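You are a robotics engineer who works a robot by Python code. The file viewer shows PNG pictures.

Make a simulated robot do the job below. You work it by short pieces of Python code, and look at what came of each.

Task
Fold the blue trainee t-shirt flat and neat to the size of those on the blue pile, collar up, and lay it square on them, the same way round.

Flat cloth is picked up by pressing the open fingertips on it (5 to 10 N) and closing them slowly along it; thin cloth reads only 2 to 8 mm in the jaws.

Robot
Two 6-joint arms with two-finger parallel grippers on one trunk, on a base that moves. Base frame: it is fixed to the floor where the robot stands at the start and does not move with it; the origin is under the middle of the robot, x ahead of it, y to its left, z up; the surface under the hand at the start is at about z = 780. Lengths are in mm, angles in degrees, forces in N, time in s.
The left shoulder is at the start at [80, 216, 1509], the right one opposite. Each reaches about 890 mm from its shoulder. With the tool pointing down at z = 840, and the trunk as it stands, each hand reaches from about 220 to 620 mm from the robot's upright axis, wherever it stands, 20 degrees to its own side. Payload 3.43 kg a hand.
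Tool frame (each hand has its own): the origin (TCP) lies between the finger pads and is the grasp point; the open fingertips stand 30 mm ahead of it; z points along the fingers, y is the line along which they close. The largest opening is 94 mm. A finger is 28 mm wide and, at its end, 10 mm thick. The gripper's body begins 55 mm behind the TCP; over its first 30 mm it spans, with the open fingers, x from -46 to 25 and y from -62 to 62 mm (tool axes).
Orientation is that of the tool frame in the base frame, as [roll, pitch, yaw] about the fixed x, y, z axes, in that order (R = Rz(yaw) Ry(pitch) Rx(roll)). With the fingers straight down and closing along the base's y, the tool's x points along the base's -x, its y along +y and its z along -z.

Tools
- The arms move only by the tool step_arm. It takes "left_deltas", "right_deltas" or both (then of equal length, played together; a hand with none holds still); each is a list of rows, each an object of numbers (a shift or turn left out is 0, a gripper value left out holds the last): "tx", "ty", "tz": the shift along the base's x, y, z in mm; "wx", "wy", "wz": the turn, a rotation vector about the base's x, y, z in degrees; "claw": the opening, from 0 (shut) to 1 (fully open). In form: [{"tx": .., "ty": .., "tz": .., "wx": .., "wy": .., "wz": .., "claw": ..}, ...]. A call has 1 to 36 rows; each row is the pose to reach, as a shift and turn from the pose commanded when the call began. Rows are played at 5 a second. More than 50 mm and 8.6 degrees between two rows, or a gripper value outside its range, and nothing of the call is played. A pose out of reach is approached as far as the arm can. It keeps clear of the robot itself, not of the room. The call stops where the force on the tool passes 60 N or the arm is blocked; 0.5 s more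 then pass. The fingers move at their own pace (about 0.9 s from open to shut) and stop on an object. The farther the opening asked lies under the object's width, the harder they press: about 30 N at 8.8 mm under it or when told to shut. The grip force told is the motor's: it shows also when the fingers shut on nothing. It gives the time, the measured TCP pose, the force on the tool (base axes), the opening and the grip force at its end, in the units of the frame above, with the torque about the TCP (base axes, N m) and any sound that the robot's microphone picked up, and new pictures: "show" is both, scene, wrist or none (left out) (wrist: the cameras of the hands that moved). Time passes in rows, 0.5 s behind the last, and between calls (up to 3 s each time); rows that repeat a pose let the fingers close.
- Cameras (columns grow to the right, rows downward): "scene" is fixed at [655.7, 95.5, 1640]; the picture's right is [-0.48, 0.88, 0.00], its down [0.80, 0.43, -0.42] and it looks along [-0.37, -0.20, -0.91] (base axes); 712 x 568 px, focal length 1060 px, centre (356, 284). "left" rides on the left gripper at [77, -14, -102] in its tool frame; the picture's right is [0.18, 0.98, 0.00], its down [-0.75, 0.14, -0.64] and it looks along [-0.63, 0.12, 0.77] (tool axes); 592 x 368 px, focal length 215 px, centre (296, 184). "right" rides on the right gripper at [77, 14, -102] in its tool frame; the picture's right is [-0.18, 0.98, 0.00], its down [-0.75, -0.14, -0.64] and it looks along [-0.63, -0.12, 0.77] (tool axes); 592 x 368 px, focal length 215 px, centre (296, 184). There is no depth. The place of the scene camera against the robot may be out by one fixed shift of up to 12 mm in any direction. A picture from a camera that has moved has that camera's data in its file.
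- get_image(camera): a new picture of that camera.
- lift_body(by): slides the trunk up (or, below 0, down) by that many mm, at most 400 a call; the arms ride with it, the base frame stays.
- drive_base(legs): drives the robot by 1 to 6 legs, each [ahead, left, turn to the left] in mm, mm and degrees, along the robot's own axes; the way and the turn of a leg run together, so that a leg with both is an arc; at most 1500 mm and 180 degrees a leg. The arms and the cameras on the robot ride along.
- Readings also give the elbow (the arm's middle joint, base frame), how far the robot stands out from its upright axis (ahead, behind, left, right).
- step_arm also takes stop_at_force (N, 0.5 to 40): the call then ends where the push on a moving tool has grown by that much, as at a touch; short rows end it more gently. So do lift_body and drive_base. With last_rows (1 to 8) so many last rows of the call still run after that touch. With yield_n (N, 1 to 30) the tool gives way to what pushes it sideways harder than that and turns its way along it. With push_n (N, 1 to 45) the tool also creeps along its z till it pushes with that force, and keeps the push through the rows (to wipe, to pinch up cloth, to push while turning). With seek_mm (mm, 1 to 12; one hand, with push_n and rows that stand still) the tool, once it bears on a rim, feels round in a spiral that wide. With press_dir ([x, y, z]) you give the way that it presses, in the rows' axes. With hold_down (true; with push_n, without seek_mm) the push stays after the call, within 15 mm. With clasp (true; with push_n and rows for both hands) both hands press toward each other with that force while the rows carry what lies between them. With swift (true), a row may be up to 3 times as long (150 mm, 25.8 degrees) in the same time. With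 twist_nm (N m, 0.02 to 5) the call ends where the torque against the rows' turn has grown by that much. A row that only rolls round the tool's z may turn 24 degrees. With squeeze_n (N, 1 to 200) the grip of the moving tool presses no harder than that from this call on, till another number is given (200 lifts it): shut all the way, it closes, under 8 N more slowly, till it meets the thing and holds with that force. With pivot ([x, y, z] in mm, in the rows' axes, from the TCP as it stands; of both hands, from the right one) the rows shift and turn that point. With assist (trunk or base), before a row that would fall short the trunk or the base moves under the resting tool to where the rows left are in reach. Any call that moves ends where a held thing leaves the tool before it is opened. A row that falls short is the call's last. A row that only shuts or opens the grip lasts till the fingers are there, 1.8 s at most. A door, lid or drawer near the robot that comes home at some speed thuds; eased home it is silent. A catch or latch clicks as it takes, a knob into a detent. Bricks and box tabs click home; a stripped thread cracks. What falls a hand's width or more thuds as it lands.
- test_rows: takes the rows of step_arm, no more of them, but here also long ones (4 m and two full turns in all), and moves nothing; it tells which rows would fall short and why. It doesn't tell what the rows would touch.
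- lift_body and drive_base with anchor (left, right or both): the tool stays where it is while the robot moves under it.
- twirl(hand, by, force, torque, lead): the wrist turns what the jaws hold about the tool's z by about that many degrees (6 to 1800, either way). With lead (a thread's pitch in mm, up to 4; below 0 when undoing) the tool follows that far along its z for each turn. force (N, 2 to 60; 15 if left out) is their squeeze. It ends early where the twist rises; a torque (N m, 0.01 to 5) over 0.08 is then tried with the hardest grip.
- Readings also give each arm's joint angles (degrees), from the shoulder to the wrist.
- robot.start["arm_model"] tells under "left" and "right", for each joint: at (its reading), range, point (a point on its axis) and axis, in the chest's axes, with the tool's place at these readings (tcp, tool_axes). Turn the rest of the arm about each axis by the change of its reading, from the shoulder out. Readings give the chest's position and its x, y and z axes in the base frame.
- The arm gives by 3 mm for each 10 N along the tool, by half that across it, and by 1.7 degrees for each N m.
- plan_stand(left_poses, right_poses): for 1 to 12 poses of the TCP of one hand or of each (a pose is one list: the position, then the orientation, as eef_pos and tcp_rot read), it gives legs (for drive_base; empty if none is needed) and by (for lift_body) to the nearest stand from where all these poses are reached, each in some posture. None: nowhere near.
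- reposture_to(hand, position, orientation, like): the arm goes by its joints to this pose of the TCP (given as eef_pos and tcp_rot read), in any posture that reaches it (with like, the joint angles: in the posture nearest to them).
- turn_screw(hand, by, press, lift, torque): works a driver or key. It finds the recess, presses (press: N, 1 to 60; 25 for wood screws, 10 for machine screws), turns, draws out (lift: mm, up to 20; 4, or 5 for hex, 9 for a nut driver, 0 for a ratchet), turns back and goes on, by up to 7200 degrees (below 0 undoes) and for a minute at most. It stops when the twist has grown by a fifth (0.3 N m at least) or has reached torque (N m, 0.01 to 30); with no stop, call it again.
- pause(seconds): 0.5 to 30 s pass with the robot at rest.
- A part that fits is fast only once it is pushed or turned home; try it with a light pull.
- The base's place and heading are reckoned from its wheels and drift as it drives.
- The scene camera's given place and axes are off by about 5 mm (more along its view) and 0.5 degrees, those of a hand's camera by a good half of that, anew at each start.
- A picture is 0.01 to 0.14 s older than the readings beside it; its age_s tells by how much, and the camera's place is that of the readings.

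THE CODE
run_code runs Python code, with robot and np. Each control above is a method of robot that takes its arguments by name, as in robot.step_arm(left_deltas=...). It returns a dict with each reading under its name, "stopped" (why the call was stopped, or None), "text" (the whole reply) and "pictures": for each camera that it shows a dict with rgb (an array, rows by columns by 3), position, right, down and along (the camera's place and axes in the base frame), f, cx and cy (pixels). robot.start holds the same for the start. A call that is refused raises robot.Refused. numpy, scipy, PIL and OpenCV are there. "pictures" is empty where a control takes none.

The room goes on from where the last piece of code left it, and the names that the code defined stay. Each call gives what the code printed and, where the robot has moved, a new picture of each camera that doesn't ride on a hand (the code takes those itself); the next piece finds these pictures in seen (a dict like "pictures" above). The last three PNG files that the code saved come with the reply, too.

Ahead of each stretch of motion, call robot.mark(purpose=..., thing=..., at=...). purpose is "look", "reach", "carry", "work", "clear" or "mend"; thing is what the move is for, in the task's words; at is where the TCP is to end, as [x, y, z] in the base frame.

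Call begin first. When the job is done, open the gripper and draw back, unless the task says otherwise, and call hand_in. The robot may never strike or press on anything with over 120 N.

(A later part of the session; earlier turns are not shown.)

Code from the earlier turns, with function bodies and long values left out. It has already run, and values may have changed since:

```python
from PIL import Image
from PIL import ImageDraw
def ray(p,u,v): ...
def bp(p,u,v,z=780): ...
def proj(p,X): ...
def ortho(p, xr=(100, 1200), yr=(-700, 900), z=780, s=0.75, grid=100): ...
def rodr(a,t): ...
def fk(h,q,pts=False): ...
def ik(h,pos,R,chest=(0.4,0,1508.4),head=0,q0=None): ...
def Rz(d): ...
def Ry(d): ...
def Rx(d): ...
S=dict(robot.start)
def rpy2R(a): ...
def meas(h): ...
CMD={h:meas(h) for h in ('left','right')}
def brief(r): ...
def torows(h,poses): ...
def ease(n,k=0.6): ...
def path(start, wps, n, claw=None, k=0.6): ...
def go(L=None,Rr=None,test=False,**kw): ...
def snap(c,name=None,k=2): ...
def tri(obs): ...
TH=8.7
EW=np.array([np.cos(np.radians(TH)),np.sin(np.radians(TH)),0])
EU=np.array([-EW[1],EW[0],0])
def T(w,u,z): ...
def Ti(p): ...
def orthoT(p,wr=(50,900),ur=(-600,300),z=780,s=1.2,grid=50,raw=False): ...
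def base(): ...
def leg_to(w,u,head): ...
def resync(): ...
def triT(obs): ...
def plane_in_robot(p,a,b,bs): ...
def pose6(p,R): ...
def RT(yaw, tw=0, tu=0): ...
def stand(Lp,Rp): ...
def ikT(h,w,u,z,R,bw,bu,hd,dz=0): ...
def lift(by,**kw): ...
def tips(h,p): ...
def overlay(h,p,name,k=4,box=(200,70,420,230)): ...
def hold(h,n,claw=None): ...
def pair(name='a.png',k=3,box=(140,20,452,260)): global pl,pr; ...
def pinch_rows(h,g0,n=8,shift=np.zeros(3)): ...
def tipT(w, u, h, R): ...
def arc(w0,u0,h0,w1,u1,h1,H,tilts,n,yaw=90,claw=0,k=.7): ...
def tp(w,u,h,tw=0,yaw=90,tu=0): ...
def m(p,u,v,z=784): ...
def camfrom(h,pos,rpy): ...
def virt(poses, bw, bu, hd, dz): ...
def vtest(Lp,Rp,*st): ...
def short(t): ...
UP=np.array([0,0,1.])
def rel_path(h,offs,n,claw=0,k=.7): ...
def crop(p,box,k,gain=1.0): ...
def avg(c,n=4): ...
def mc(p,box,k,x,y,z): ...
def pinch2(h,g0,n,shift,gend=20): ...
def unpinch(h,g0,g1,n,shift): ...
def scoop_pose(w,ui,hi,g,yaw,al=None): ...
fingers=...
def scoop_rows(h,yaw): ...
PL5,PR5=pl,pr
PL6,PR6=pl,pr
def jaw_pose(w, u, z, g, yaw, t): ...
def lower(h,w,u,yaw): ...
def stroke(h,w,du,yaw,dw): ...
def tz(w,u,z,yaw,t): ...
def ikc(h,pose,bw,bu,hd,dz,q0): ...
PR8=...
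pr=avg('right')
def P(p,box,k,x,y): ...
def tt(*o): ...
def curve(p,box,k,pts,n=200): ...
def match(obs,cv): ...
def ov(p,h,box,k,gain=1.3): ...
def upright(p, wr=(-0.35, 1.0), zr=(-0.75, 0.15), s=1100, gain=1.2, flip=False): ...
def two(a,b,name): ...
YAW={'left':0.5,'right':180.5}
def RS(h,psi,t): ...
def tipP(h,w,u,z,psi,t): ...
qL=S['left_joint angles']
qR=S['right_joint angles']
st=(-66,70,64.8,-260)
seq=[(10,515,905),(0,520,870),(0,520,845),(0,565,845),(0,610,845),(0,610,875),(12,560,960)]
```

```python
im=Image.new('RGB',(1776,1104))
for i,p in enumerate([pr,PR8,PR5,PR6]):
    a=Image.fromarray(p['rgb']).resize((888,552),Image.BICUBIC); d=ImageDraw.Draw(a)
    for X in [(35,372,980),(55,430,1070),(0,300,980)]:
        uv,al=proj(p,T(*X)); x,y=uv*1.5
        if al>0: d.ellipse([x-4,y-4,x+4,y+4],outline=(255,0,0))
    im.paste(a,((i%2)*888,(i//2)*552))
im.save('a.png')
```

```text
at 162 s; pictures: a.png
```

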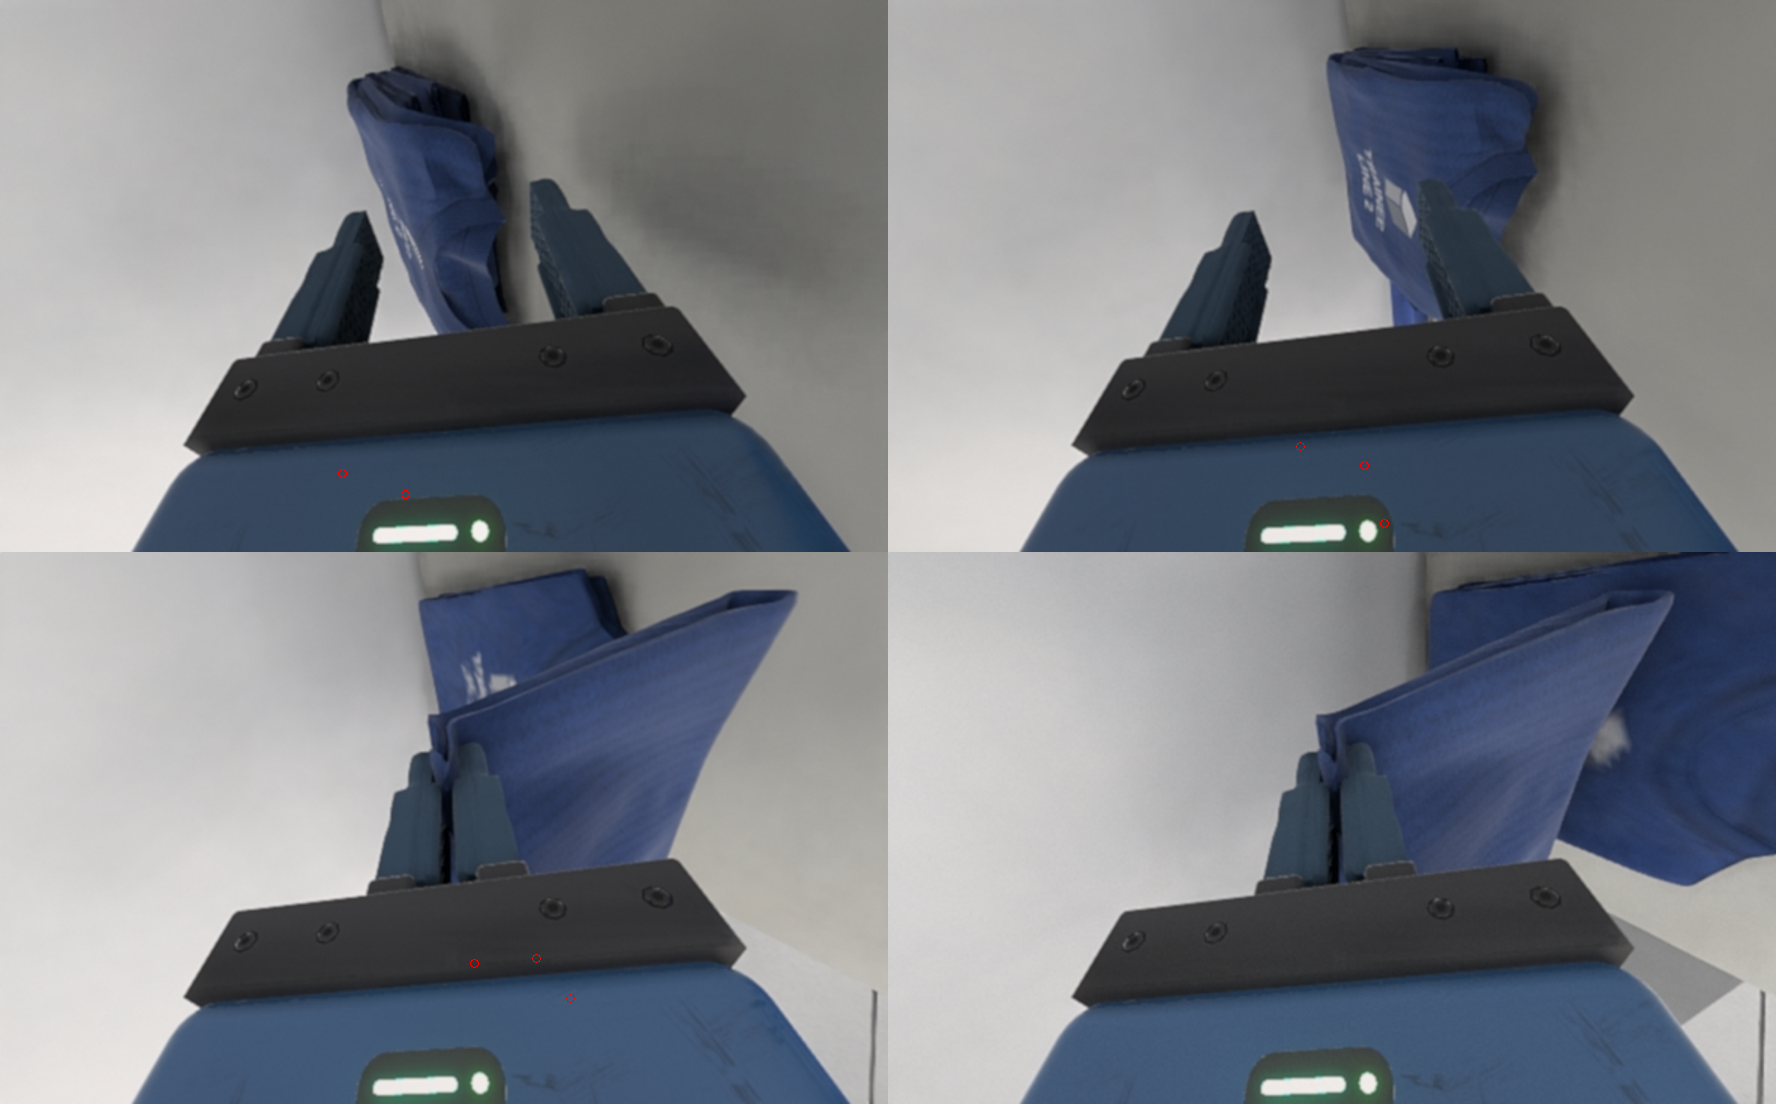

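```python
robot.mark(purpose='mend',thing='blue trainee t-shirt, to slide it back square on the blue pile',at=[float(x) for x in T(315,515,876)])
L=path(CMD['left'],[tipP('left',308,283,885,0,45),tipP('left',308.3,270,905,0,12)],13)
Rr=path(CMD['right'],[tipP('right',516,283,885,0,45),tipP('right',508.3,270,905,0,12)],13)
r=go(L,Rr,test=True)
if 'every row' in r['text']:
    go(L,Rr)
    r=robot.drive_base(legs=[leg_to(-66,70,TH+64.8)]); brief(r); resync()
    print(Ti([*base()[:2],0]),fingers('left'),fingers('right'))
    pl=avg('left');pr=avg('right'); PL9,PR9=pl,pr
    crop(pl,(0,0,592,260),3,1.1).save('a.png'); crop(pr,(0,0,592,260),3,1.6).save('b.png')
```

```text
every row is in reach
t 164.9 stopped: None | base [-45.7, -182.3, 73.5] chest [-42.6, -181.0, 1248.8]
  left [265.0, 307.6, 933.3] [167.8, -0.1, -170.7] F [0.1, 0.3, 0.2] w 70.8 gf 0.0 elb [17.0, 107.0, 1023.0] q [-41.6, 45.8, 0.0, 71.3, -12.2, -111.9, -27.4]
  right [462.5, 338.2, 934.0] [-167.9, 0.0, 9.0] F [0.6, 0.6, 0.5] w 70.4 gf 0.1 elb [320.0, 52.0, 991.0] q [14.6, 39.0, 0.0, 84.5, 8.6, -114.0, -126.2]
  extra {"left joints allow a turn about the tool's z of": [140.0, -200.0], "right joints allow a turn about the tool's z of": [290.0, -40.0], 'stops so far': 1}
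t 167.5 stopped: None | base [-74.0, 55.6, 73.2] chest [-72.3, 59.1, 1248.8]
  left [237.5, 546.0, 933.2] [167.8, 0.0, -170.9] F [0.9, 0.7, -0.3] w 70.8 gf 0.1 elb [-12.0, 346.0, 1023.0] q [-41.6, 45.8, 0.0, 71.3, -12.2, -111.9, -27.4]
  right [435.2, 576.0, 933.4] [-167.9, 0.0, 8.8] F [0.1, 0.4, 0.4] w 70.4 gf 0.0 elb [292.0, 289.0, 990.0] q [14.6, 39.0, 0.0, 84.6, 8.6, -113.9, -126.3]
  extra {'stops so far': 1}
[-64.7  66.2   0. ] (array([317.6, 475.5, 896.4]), array([317. , 551.6, 912.8])) (array([517.4, 475.4, 896.7]), array([517.2, 551.1, 912.9]))
at 168 s; pictures: scene, a.png, b.png
```

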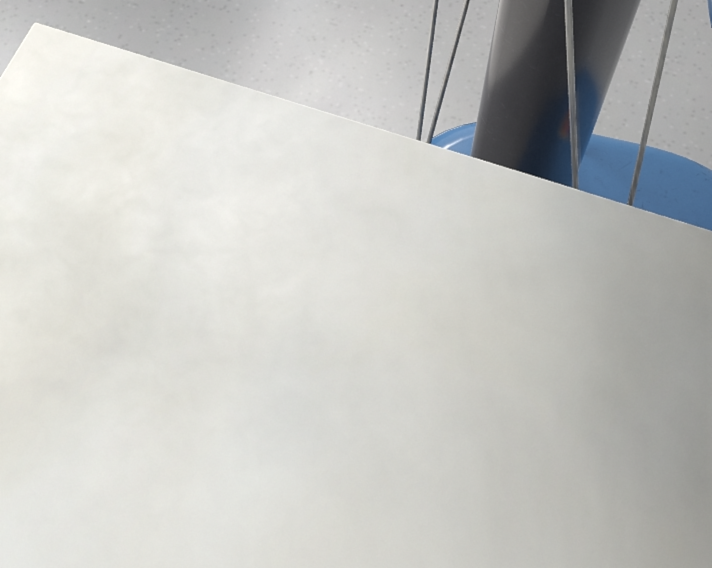

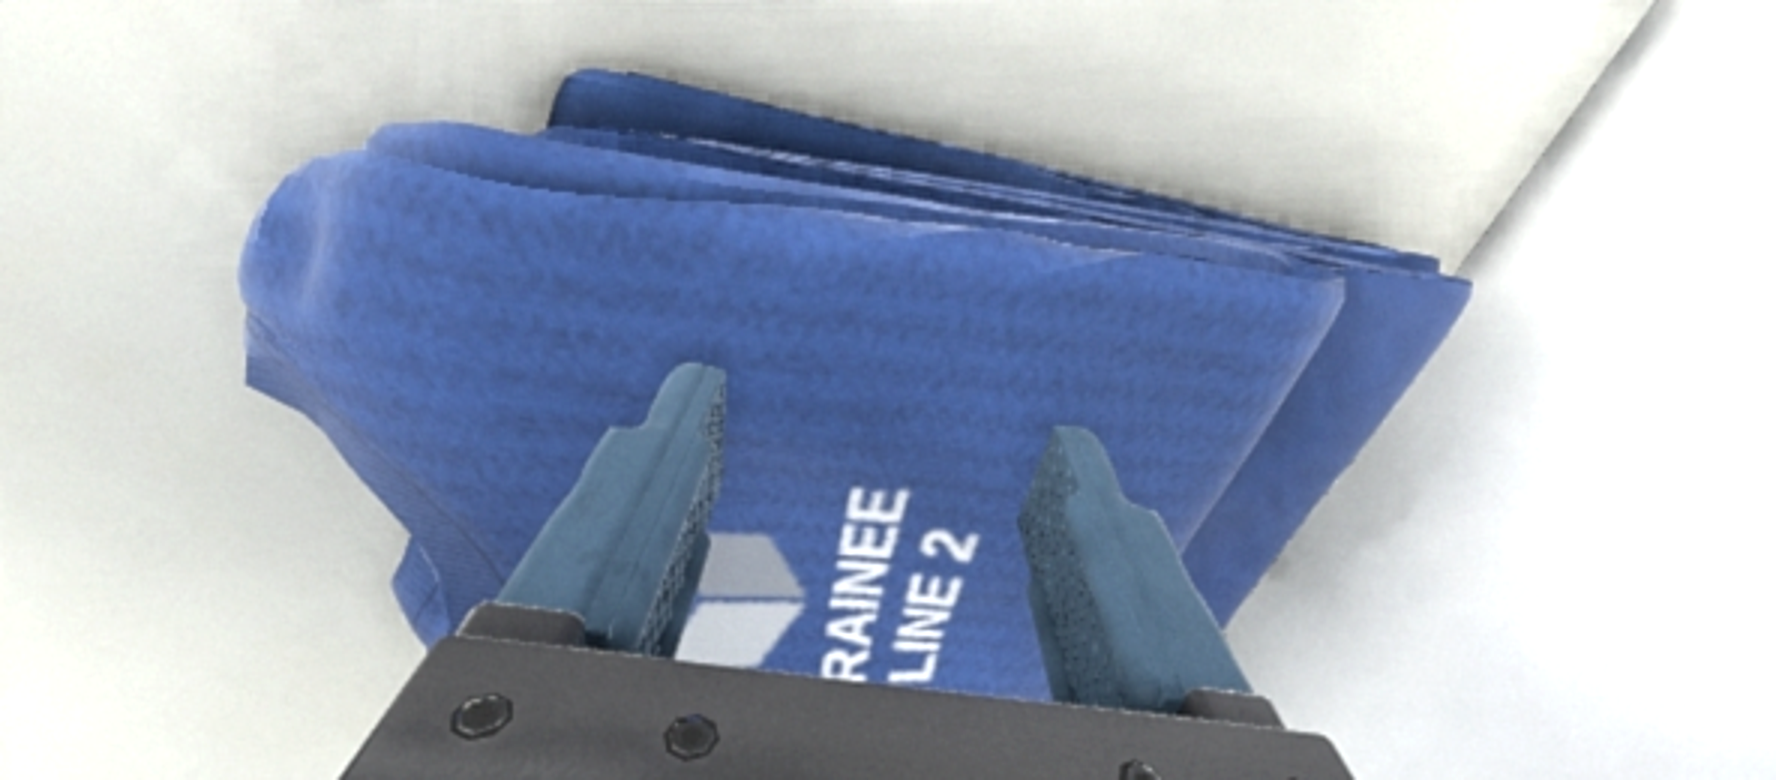

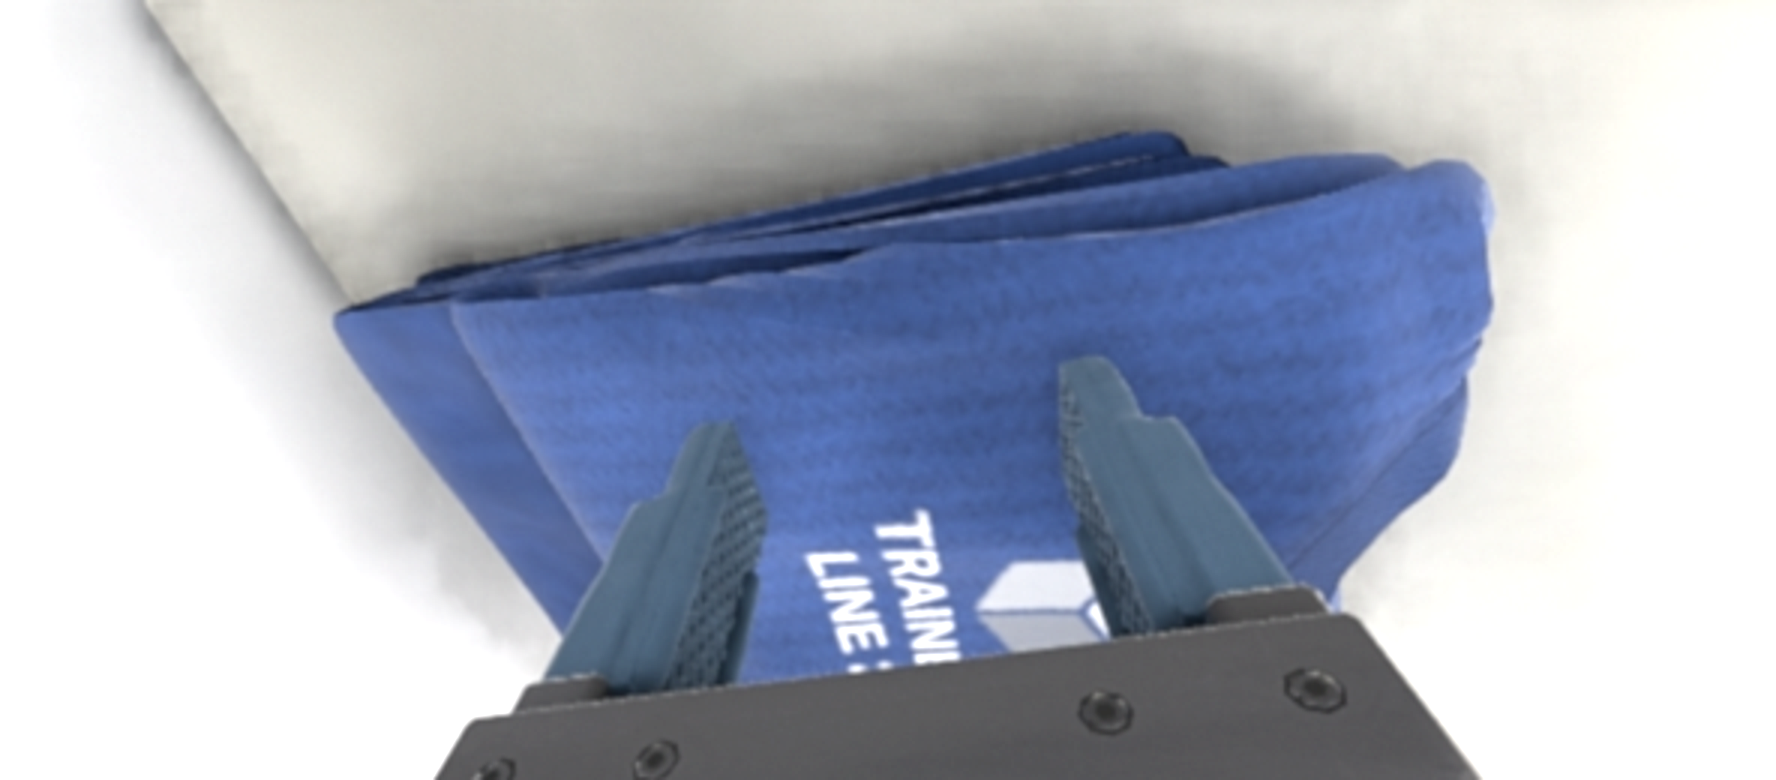

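```python
B=(0,0)
print('pile L',mc(pl,B,3,1472,283,828),mc(pl,B,3,1230,620,830),' R',mc(pr,B,3,335,317,828),mc(pr,B,3,558,628,830))
for z in (848,855,862):
    print(z,'nose L',mc(pl,B,3,1345,285,z),mc(pl,B,3,1185,550,z),' R',mc(pr,B,3,452,303,z),mc(pr,B,3,600,555,z))
print('logo corner both',tt(P(pl,B,3,803,603),P(pr,B,3,975,607)))
im=Image.new('RGB',(1800,900))
im.paste(orthoT(pl,(230,600),(320,800),z=845,s=1.85),(0,0)); im.paste(orthoT(pr,(230,600),(320,800),z=845,s=1.85).point(lambda v:min(255,int(v*1.5))),(900,0)); im.crop((0,0,1800,690)).save('a.png')
```

```text
pile L [276.5 752.1 828. ] [463.6 756.  830. ]  R [543.6 750.1 828. ] [362.7 752.4 830. ]
848 nose L [280.  671.5 848. ] [396.2 674.6 848. ]  R [547.7 668.5 848. ] [434.3 672.1 848. ]
855 nose L [278.5 663.6 855. ] [390.2 666.6 855. ]  R [549.5 660.7 855. ] [440.5 664.3 855. ]
862 nose L [277.  655.7 862. ] [384.3 658.6 862. ]  R [551.3 653.  862. ] [446.6 656.4 862. ]
logo corner both (array([415.8, 504.1, 858. ]), [0.3, 0.3])
at 168 s; pictures: a.png
```

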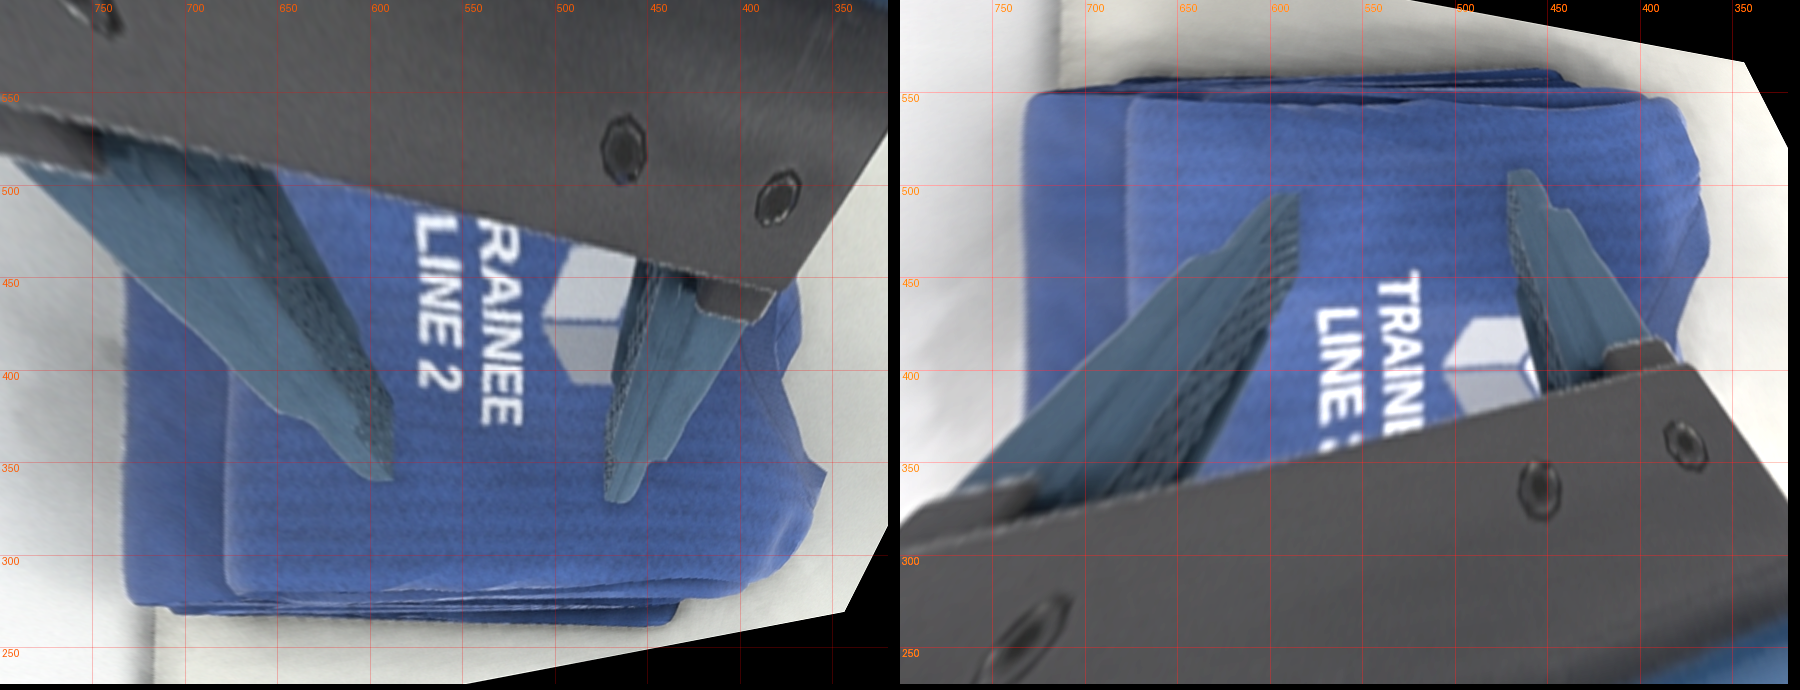

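```python
L=path(CMD['left'],[tipP('left',316,516,872,0,1),tipP('left',316,516,848,0,0)],7); L+=[L[-1]]*2
Rr=path(CMD['right'],[tipP('right',514,516,872,0,1),tipP('right',514,516,848,0,0)],7); Rr+=[Rr[-1]]*2
r=go(L,Rr,test=True)
if 'every row' in r['text']:
    r=go(L,Rr)
    print(fingers('left'),fingers('right'))
    pl=avg('left');pr=avg('right'); PL10,PR10=pl,pr
    crop(pl,(0,0,592,260),3,1.1).save('a.png'); crop(pr,(0,0,592,260),3,1.6).save('b.png')
```

```text
every row is in reach
t 169.8 stopped: None | base [-73.9, 55.3, 73.2] chest [-73.1, 56.5, 1248.9]
  left [234.1, 556.4, 880.4] [179.8, 0.2, -170.9] F [0.4, 0.4, 1.1] w 70.6 gf 0.1 elb [-20.0, 369.0, 1031.0] q [-36.7, 47.4, 0.0, 59.0, -0.1, -106.1, -27.3]
  right [429.6, 586.6, 881.2] [-179.8, -0.1, 9.3] F [0.8, -0.4, 3.8] w 70.4 gf 0.0 elb [285.0, 312.0, 1008.0] q [10.8, 42.8, 0.0, 67.9, 0.0, -110.5, -127.2]
  extra {'left_mean force': [0.25, 0.33, 1.16], 'right_mean force': [0.9, 0.27, 3.9], "left joints allow a turn about the tool's z of": [140.0, -200.0], "right joints allow a turn about the tool's z of": [300.0, -40.0], 'stops so far': 1}
(array([315.9, 479.4, 850.3]), array([315.4, 557. , 850.5])) (array([513.8, 479.8, 851.1]), array([513. , 557.2, 851.3]))
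at 170 s; pictures: scene, a.png, b.png
```

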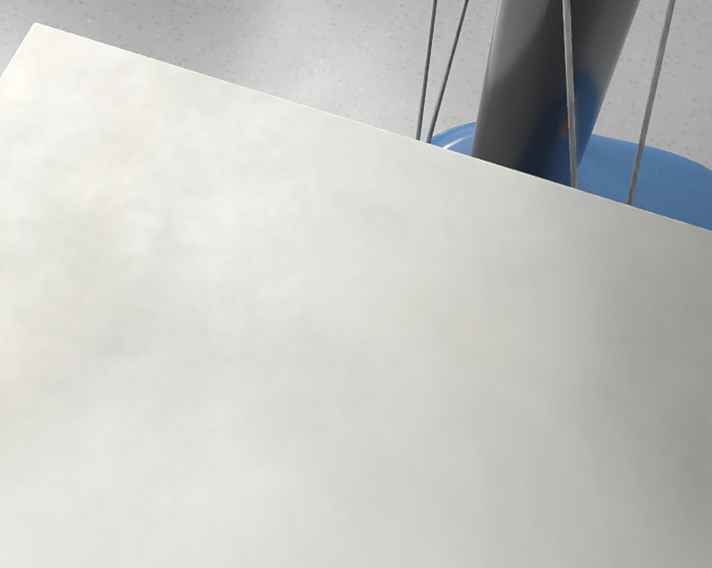

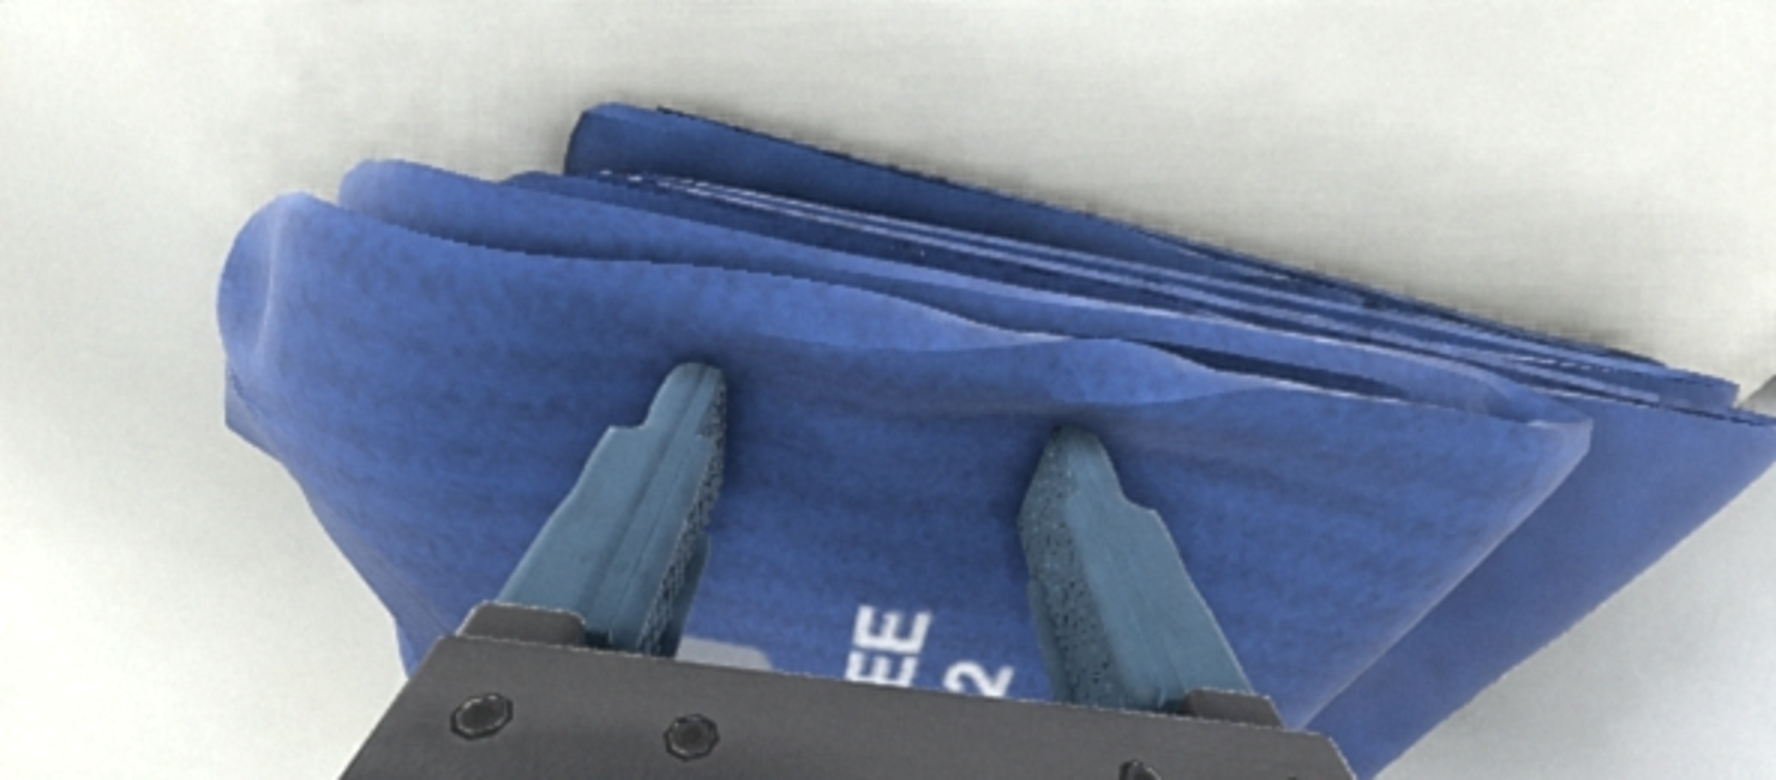

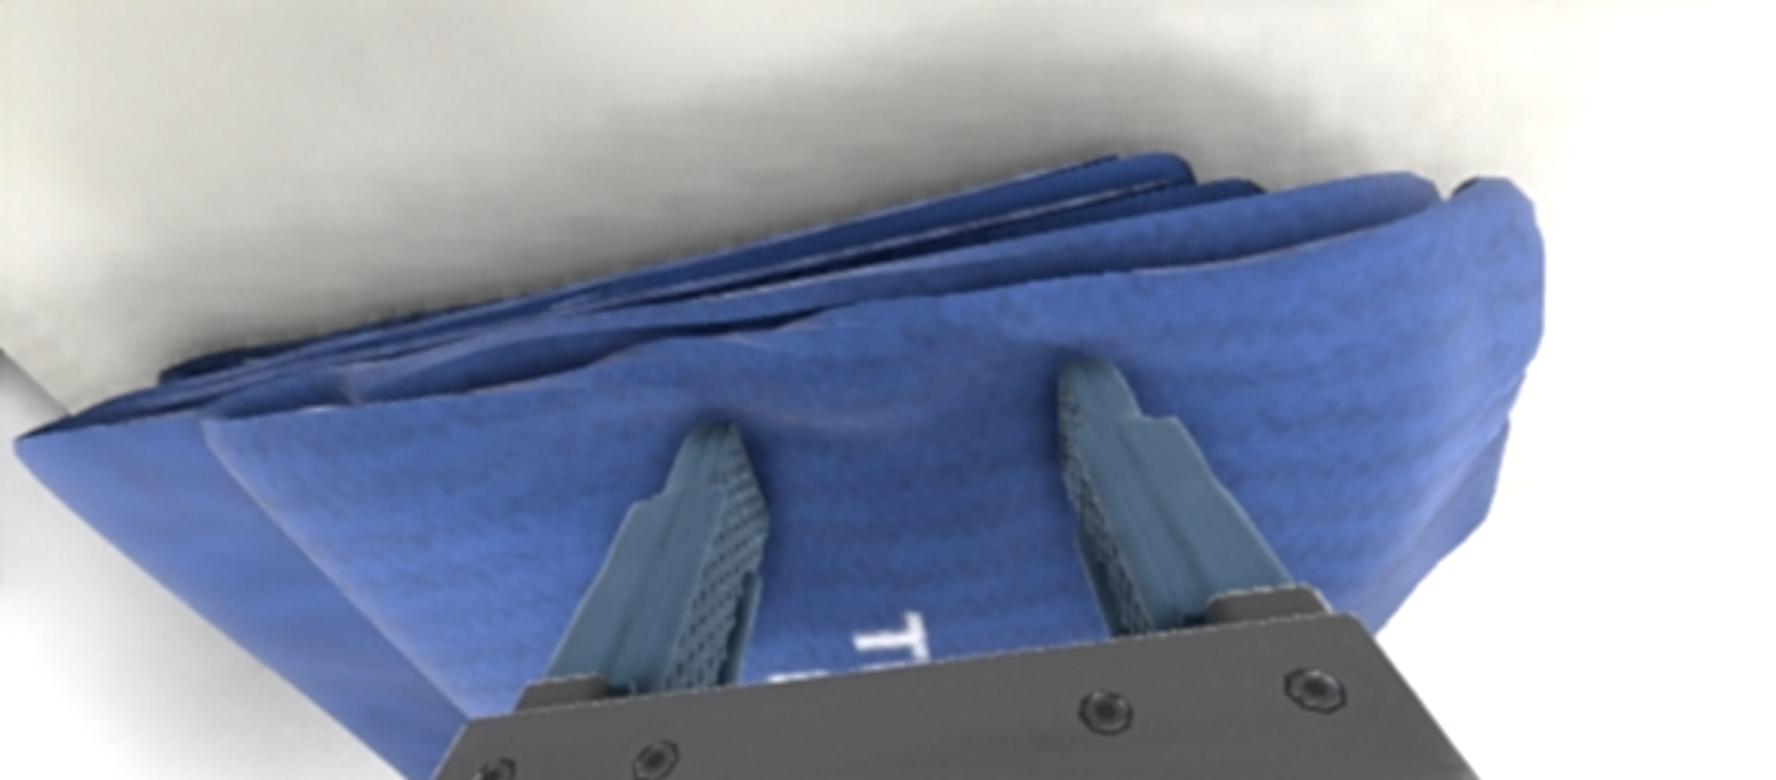

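```python
def slide(h,du,dw,dz,n,pre=0):
    p,R=CMD[h]; rows=[(p+UP*dz,R,None)]*pre
    return rows+[(p+(EU*du+EW*dw)*s+UP*(dz if pre else dz*s),R,None) for s in ease(n,.6)]
L=slide('left',25,0,-1.8,5,1); Rr=slide('right',25,0,-0.3,5,1)
r=go(L,Rr)
print(fingers('left'),fingers('right'))
pl=avg('left');pr=avg('right'); PL11,PR11=pl,pr
crop(pl,(0,0,592,260),3,1.1).save('a.png'); crop(pr,(0,0,592,260),3,1.6).save('b.png')
```

```text
t 171.3 stopped: None | base [-73.9, 55.2, 73.2] chest [-72.8, 56.0, 1248.8]
  left [230.8, 579.1, 878.7] [-180.0, 0.2, -171.0] F [-1.4, -4.3, 1.8] w 70.8 gf 0.2 elb [-19.0, 383.0, 1044.0] q [-34.7, 50.0, 0.0, 53.7, 0.1, -103.5, -29.2]
  right [426.3, 609.7, 880.5] [179.8, 0.0, 9.3] F [0.6, -2.5, 2.3] w 70.4 gf 0.0 elb [286.0, 330.0, 1028.0] q [9.4, 46.8, 0.0, 60.1, -0.1, -107.1, -125.8]
  extra {"left joints allow a turn about the tool's z of": [140.0, -200.0], "right joints allow a turn about the tool's z of": [290.0, -40.0], 'stops so far': 1}
  (cmd reset to measured) left
(array([316. , 502.1, 848.7]), array([315.6, 579.9, 848.7])) (array([514. , 502.9, 850.6]), array([513.2, 580.3, 850.4]))
at 172 s; pictures: scene, a.png, b.png
```

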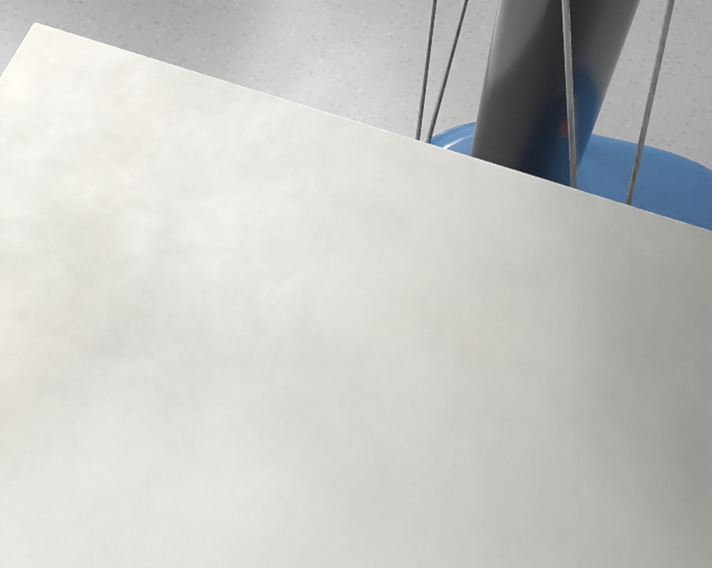

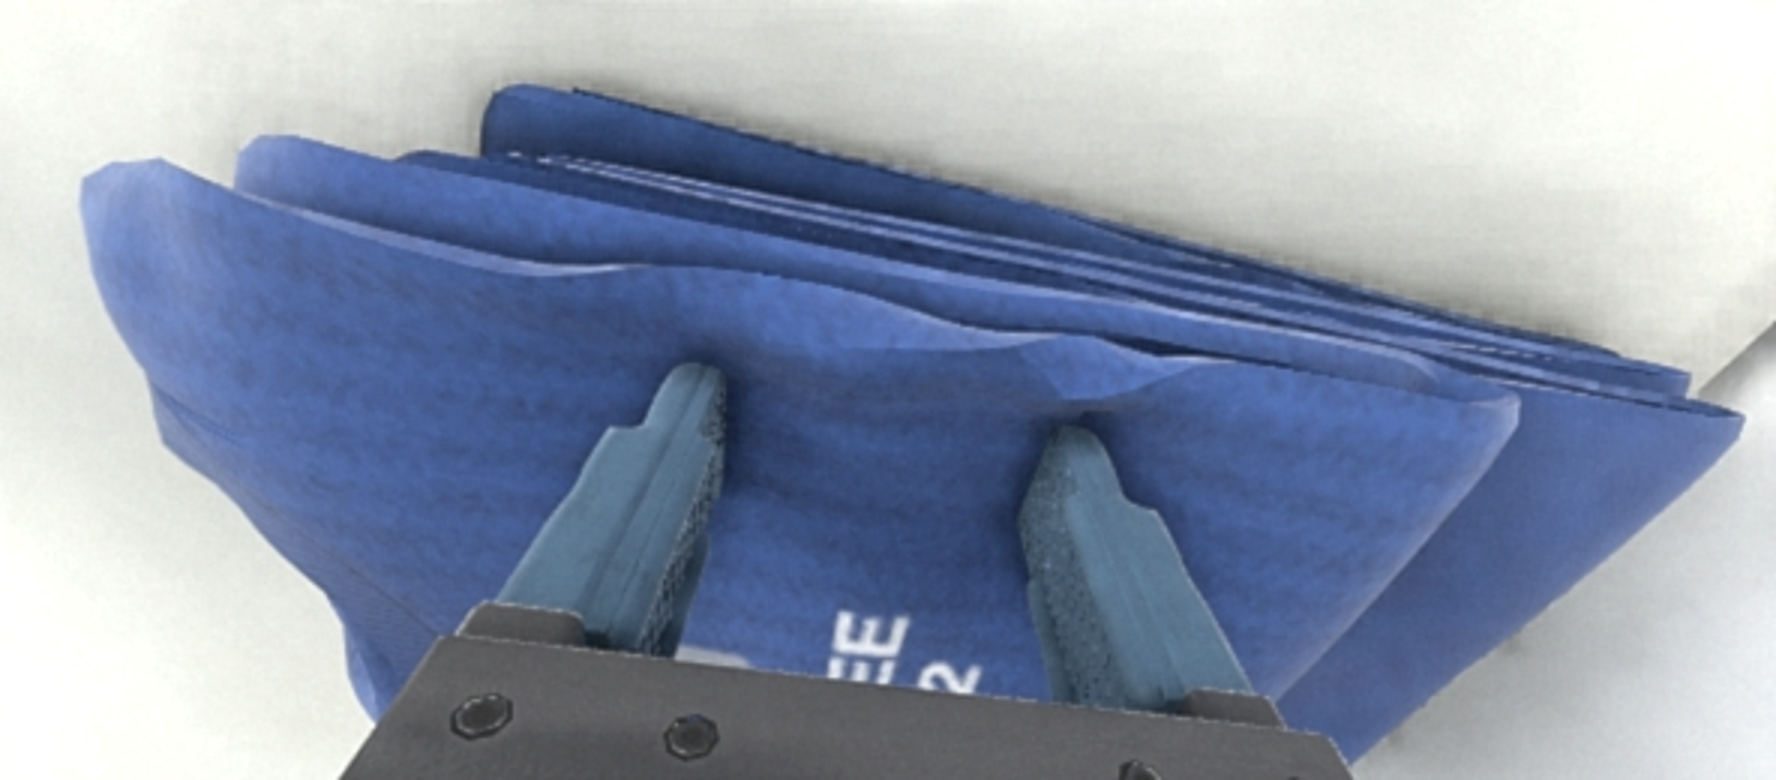

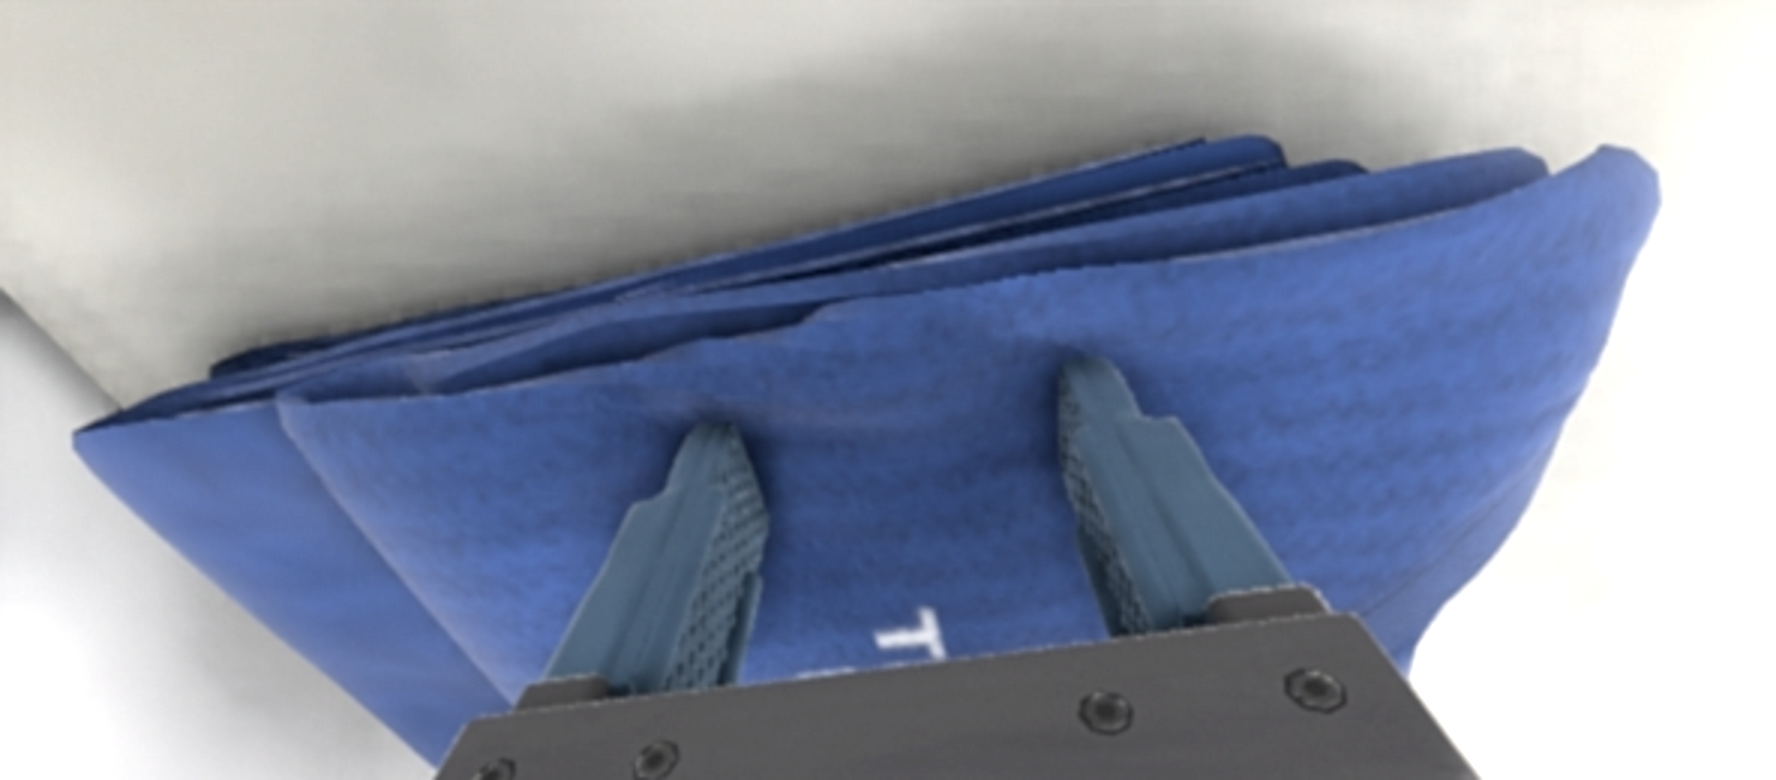

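```python
for nm,a,b in (('before',PL10,PR10),('after',PL11,PR11)):
    print(nm,Ti(a['position']),Ti(b['position']))
print('nose L',mc(PL10,B,3,1590,432,858),mc(PL11,B,3,1518,402,858),' mid',mc(PL10,B,3,1305,722,860),mc(PL11,B,3,1283,695,860))
print('nose R',mc(PR10,B,3,203,422,858),mc(PR11,B,3,278,400,858),' mid',mc(PR10,B,3,465,715,860),mc(PR11,B,3,510,700,860))
print('logo L',mc(PL10,B,3,928,615,857),mc(PL11,B,3,908,618,857),' R',mc(PR10,B,3,920,613,857),mc(PR11,B,3,933,608,857))
print('pile corner R',mc(PR10,B,3,15,440,828),mc(PR11,B,3,73,435,828),'L',mc(PL11,B,3,1745,420,828))
print('bottom bend L',mc(PL10,B,3,365,162,828),mc(PL11,B,3,262,137,828),' R',mc(PR10,B,3,1410,172,828),mc(PR11,B,3,1520,148,828))
def O(p,g): return orthoT(p,(250,400) if Ti(p['position'])[0]<400 else (430,580),(330,780),z=848,s=3.8).point(lambda v:min(255,int(v*g)))
two(O(PL10,1.2),O(PL11,1.2),'a.png'); two(O(PR10,1.7),O(PR11,1.7),'b.png')
```

```text
before [238.7 498.1 981.8] [590.5 500.1 983.4]
after [238.8 521.6 980.3] [591.  523.7 982.9]
nose L [279.  662.4 858. ] [275.5 661.7 858. ]  mid [384.5 662.3 860. ] [371.3 667.7 860. ]
nose R [549.3 659.5 858. ] [552. 661. 858.]  mid [445.5 662.8 860. ] [451.9 666.3 860. ]
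logo L [362.3 533.6 857. ] [363.1 550.9 857. ]  R [463.1 514.  857. ] [465.2 533.3 857. ]
pile corner R [543.7 753.6 828. ] [543.3 756.5 828. ] L [277.7 759.  828. ]
bottom bend L [282.6 397.2 828. ] [281.6 401.9 828. ]  R [546.3 397.  828. ] [547.1 398.9 828. ]
at 172 s; pictures: a.png, b.png
```

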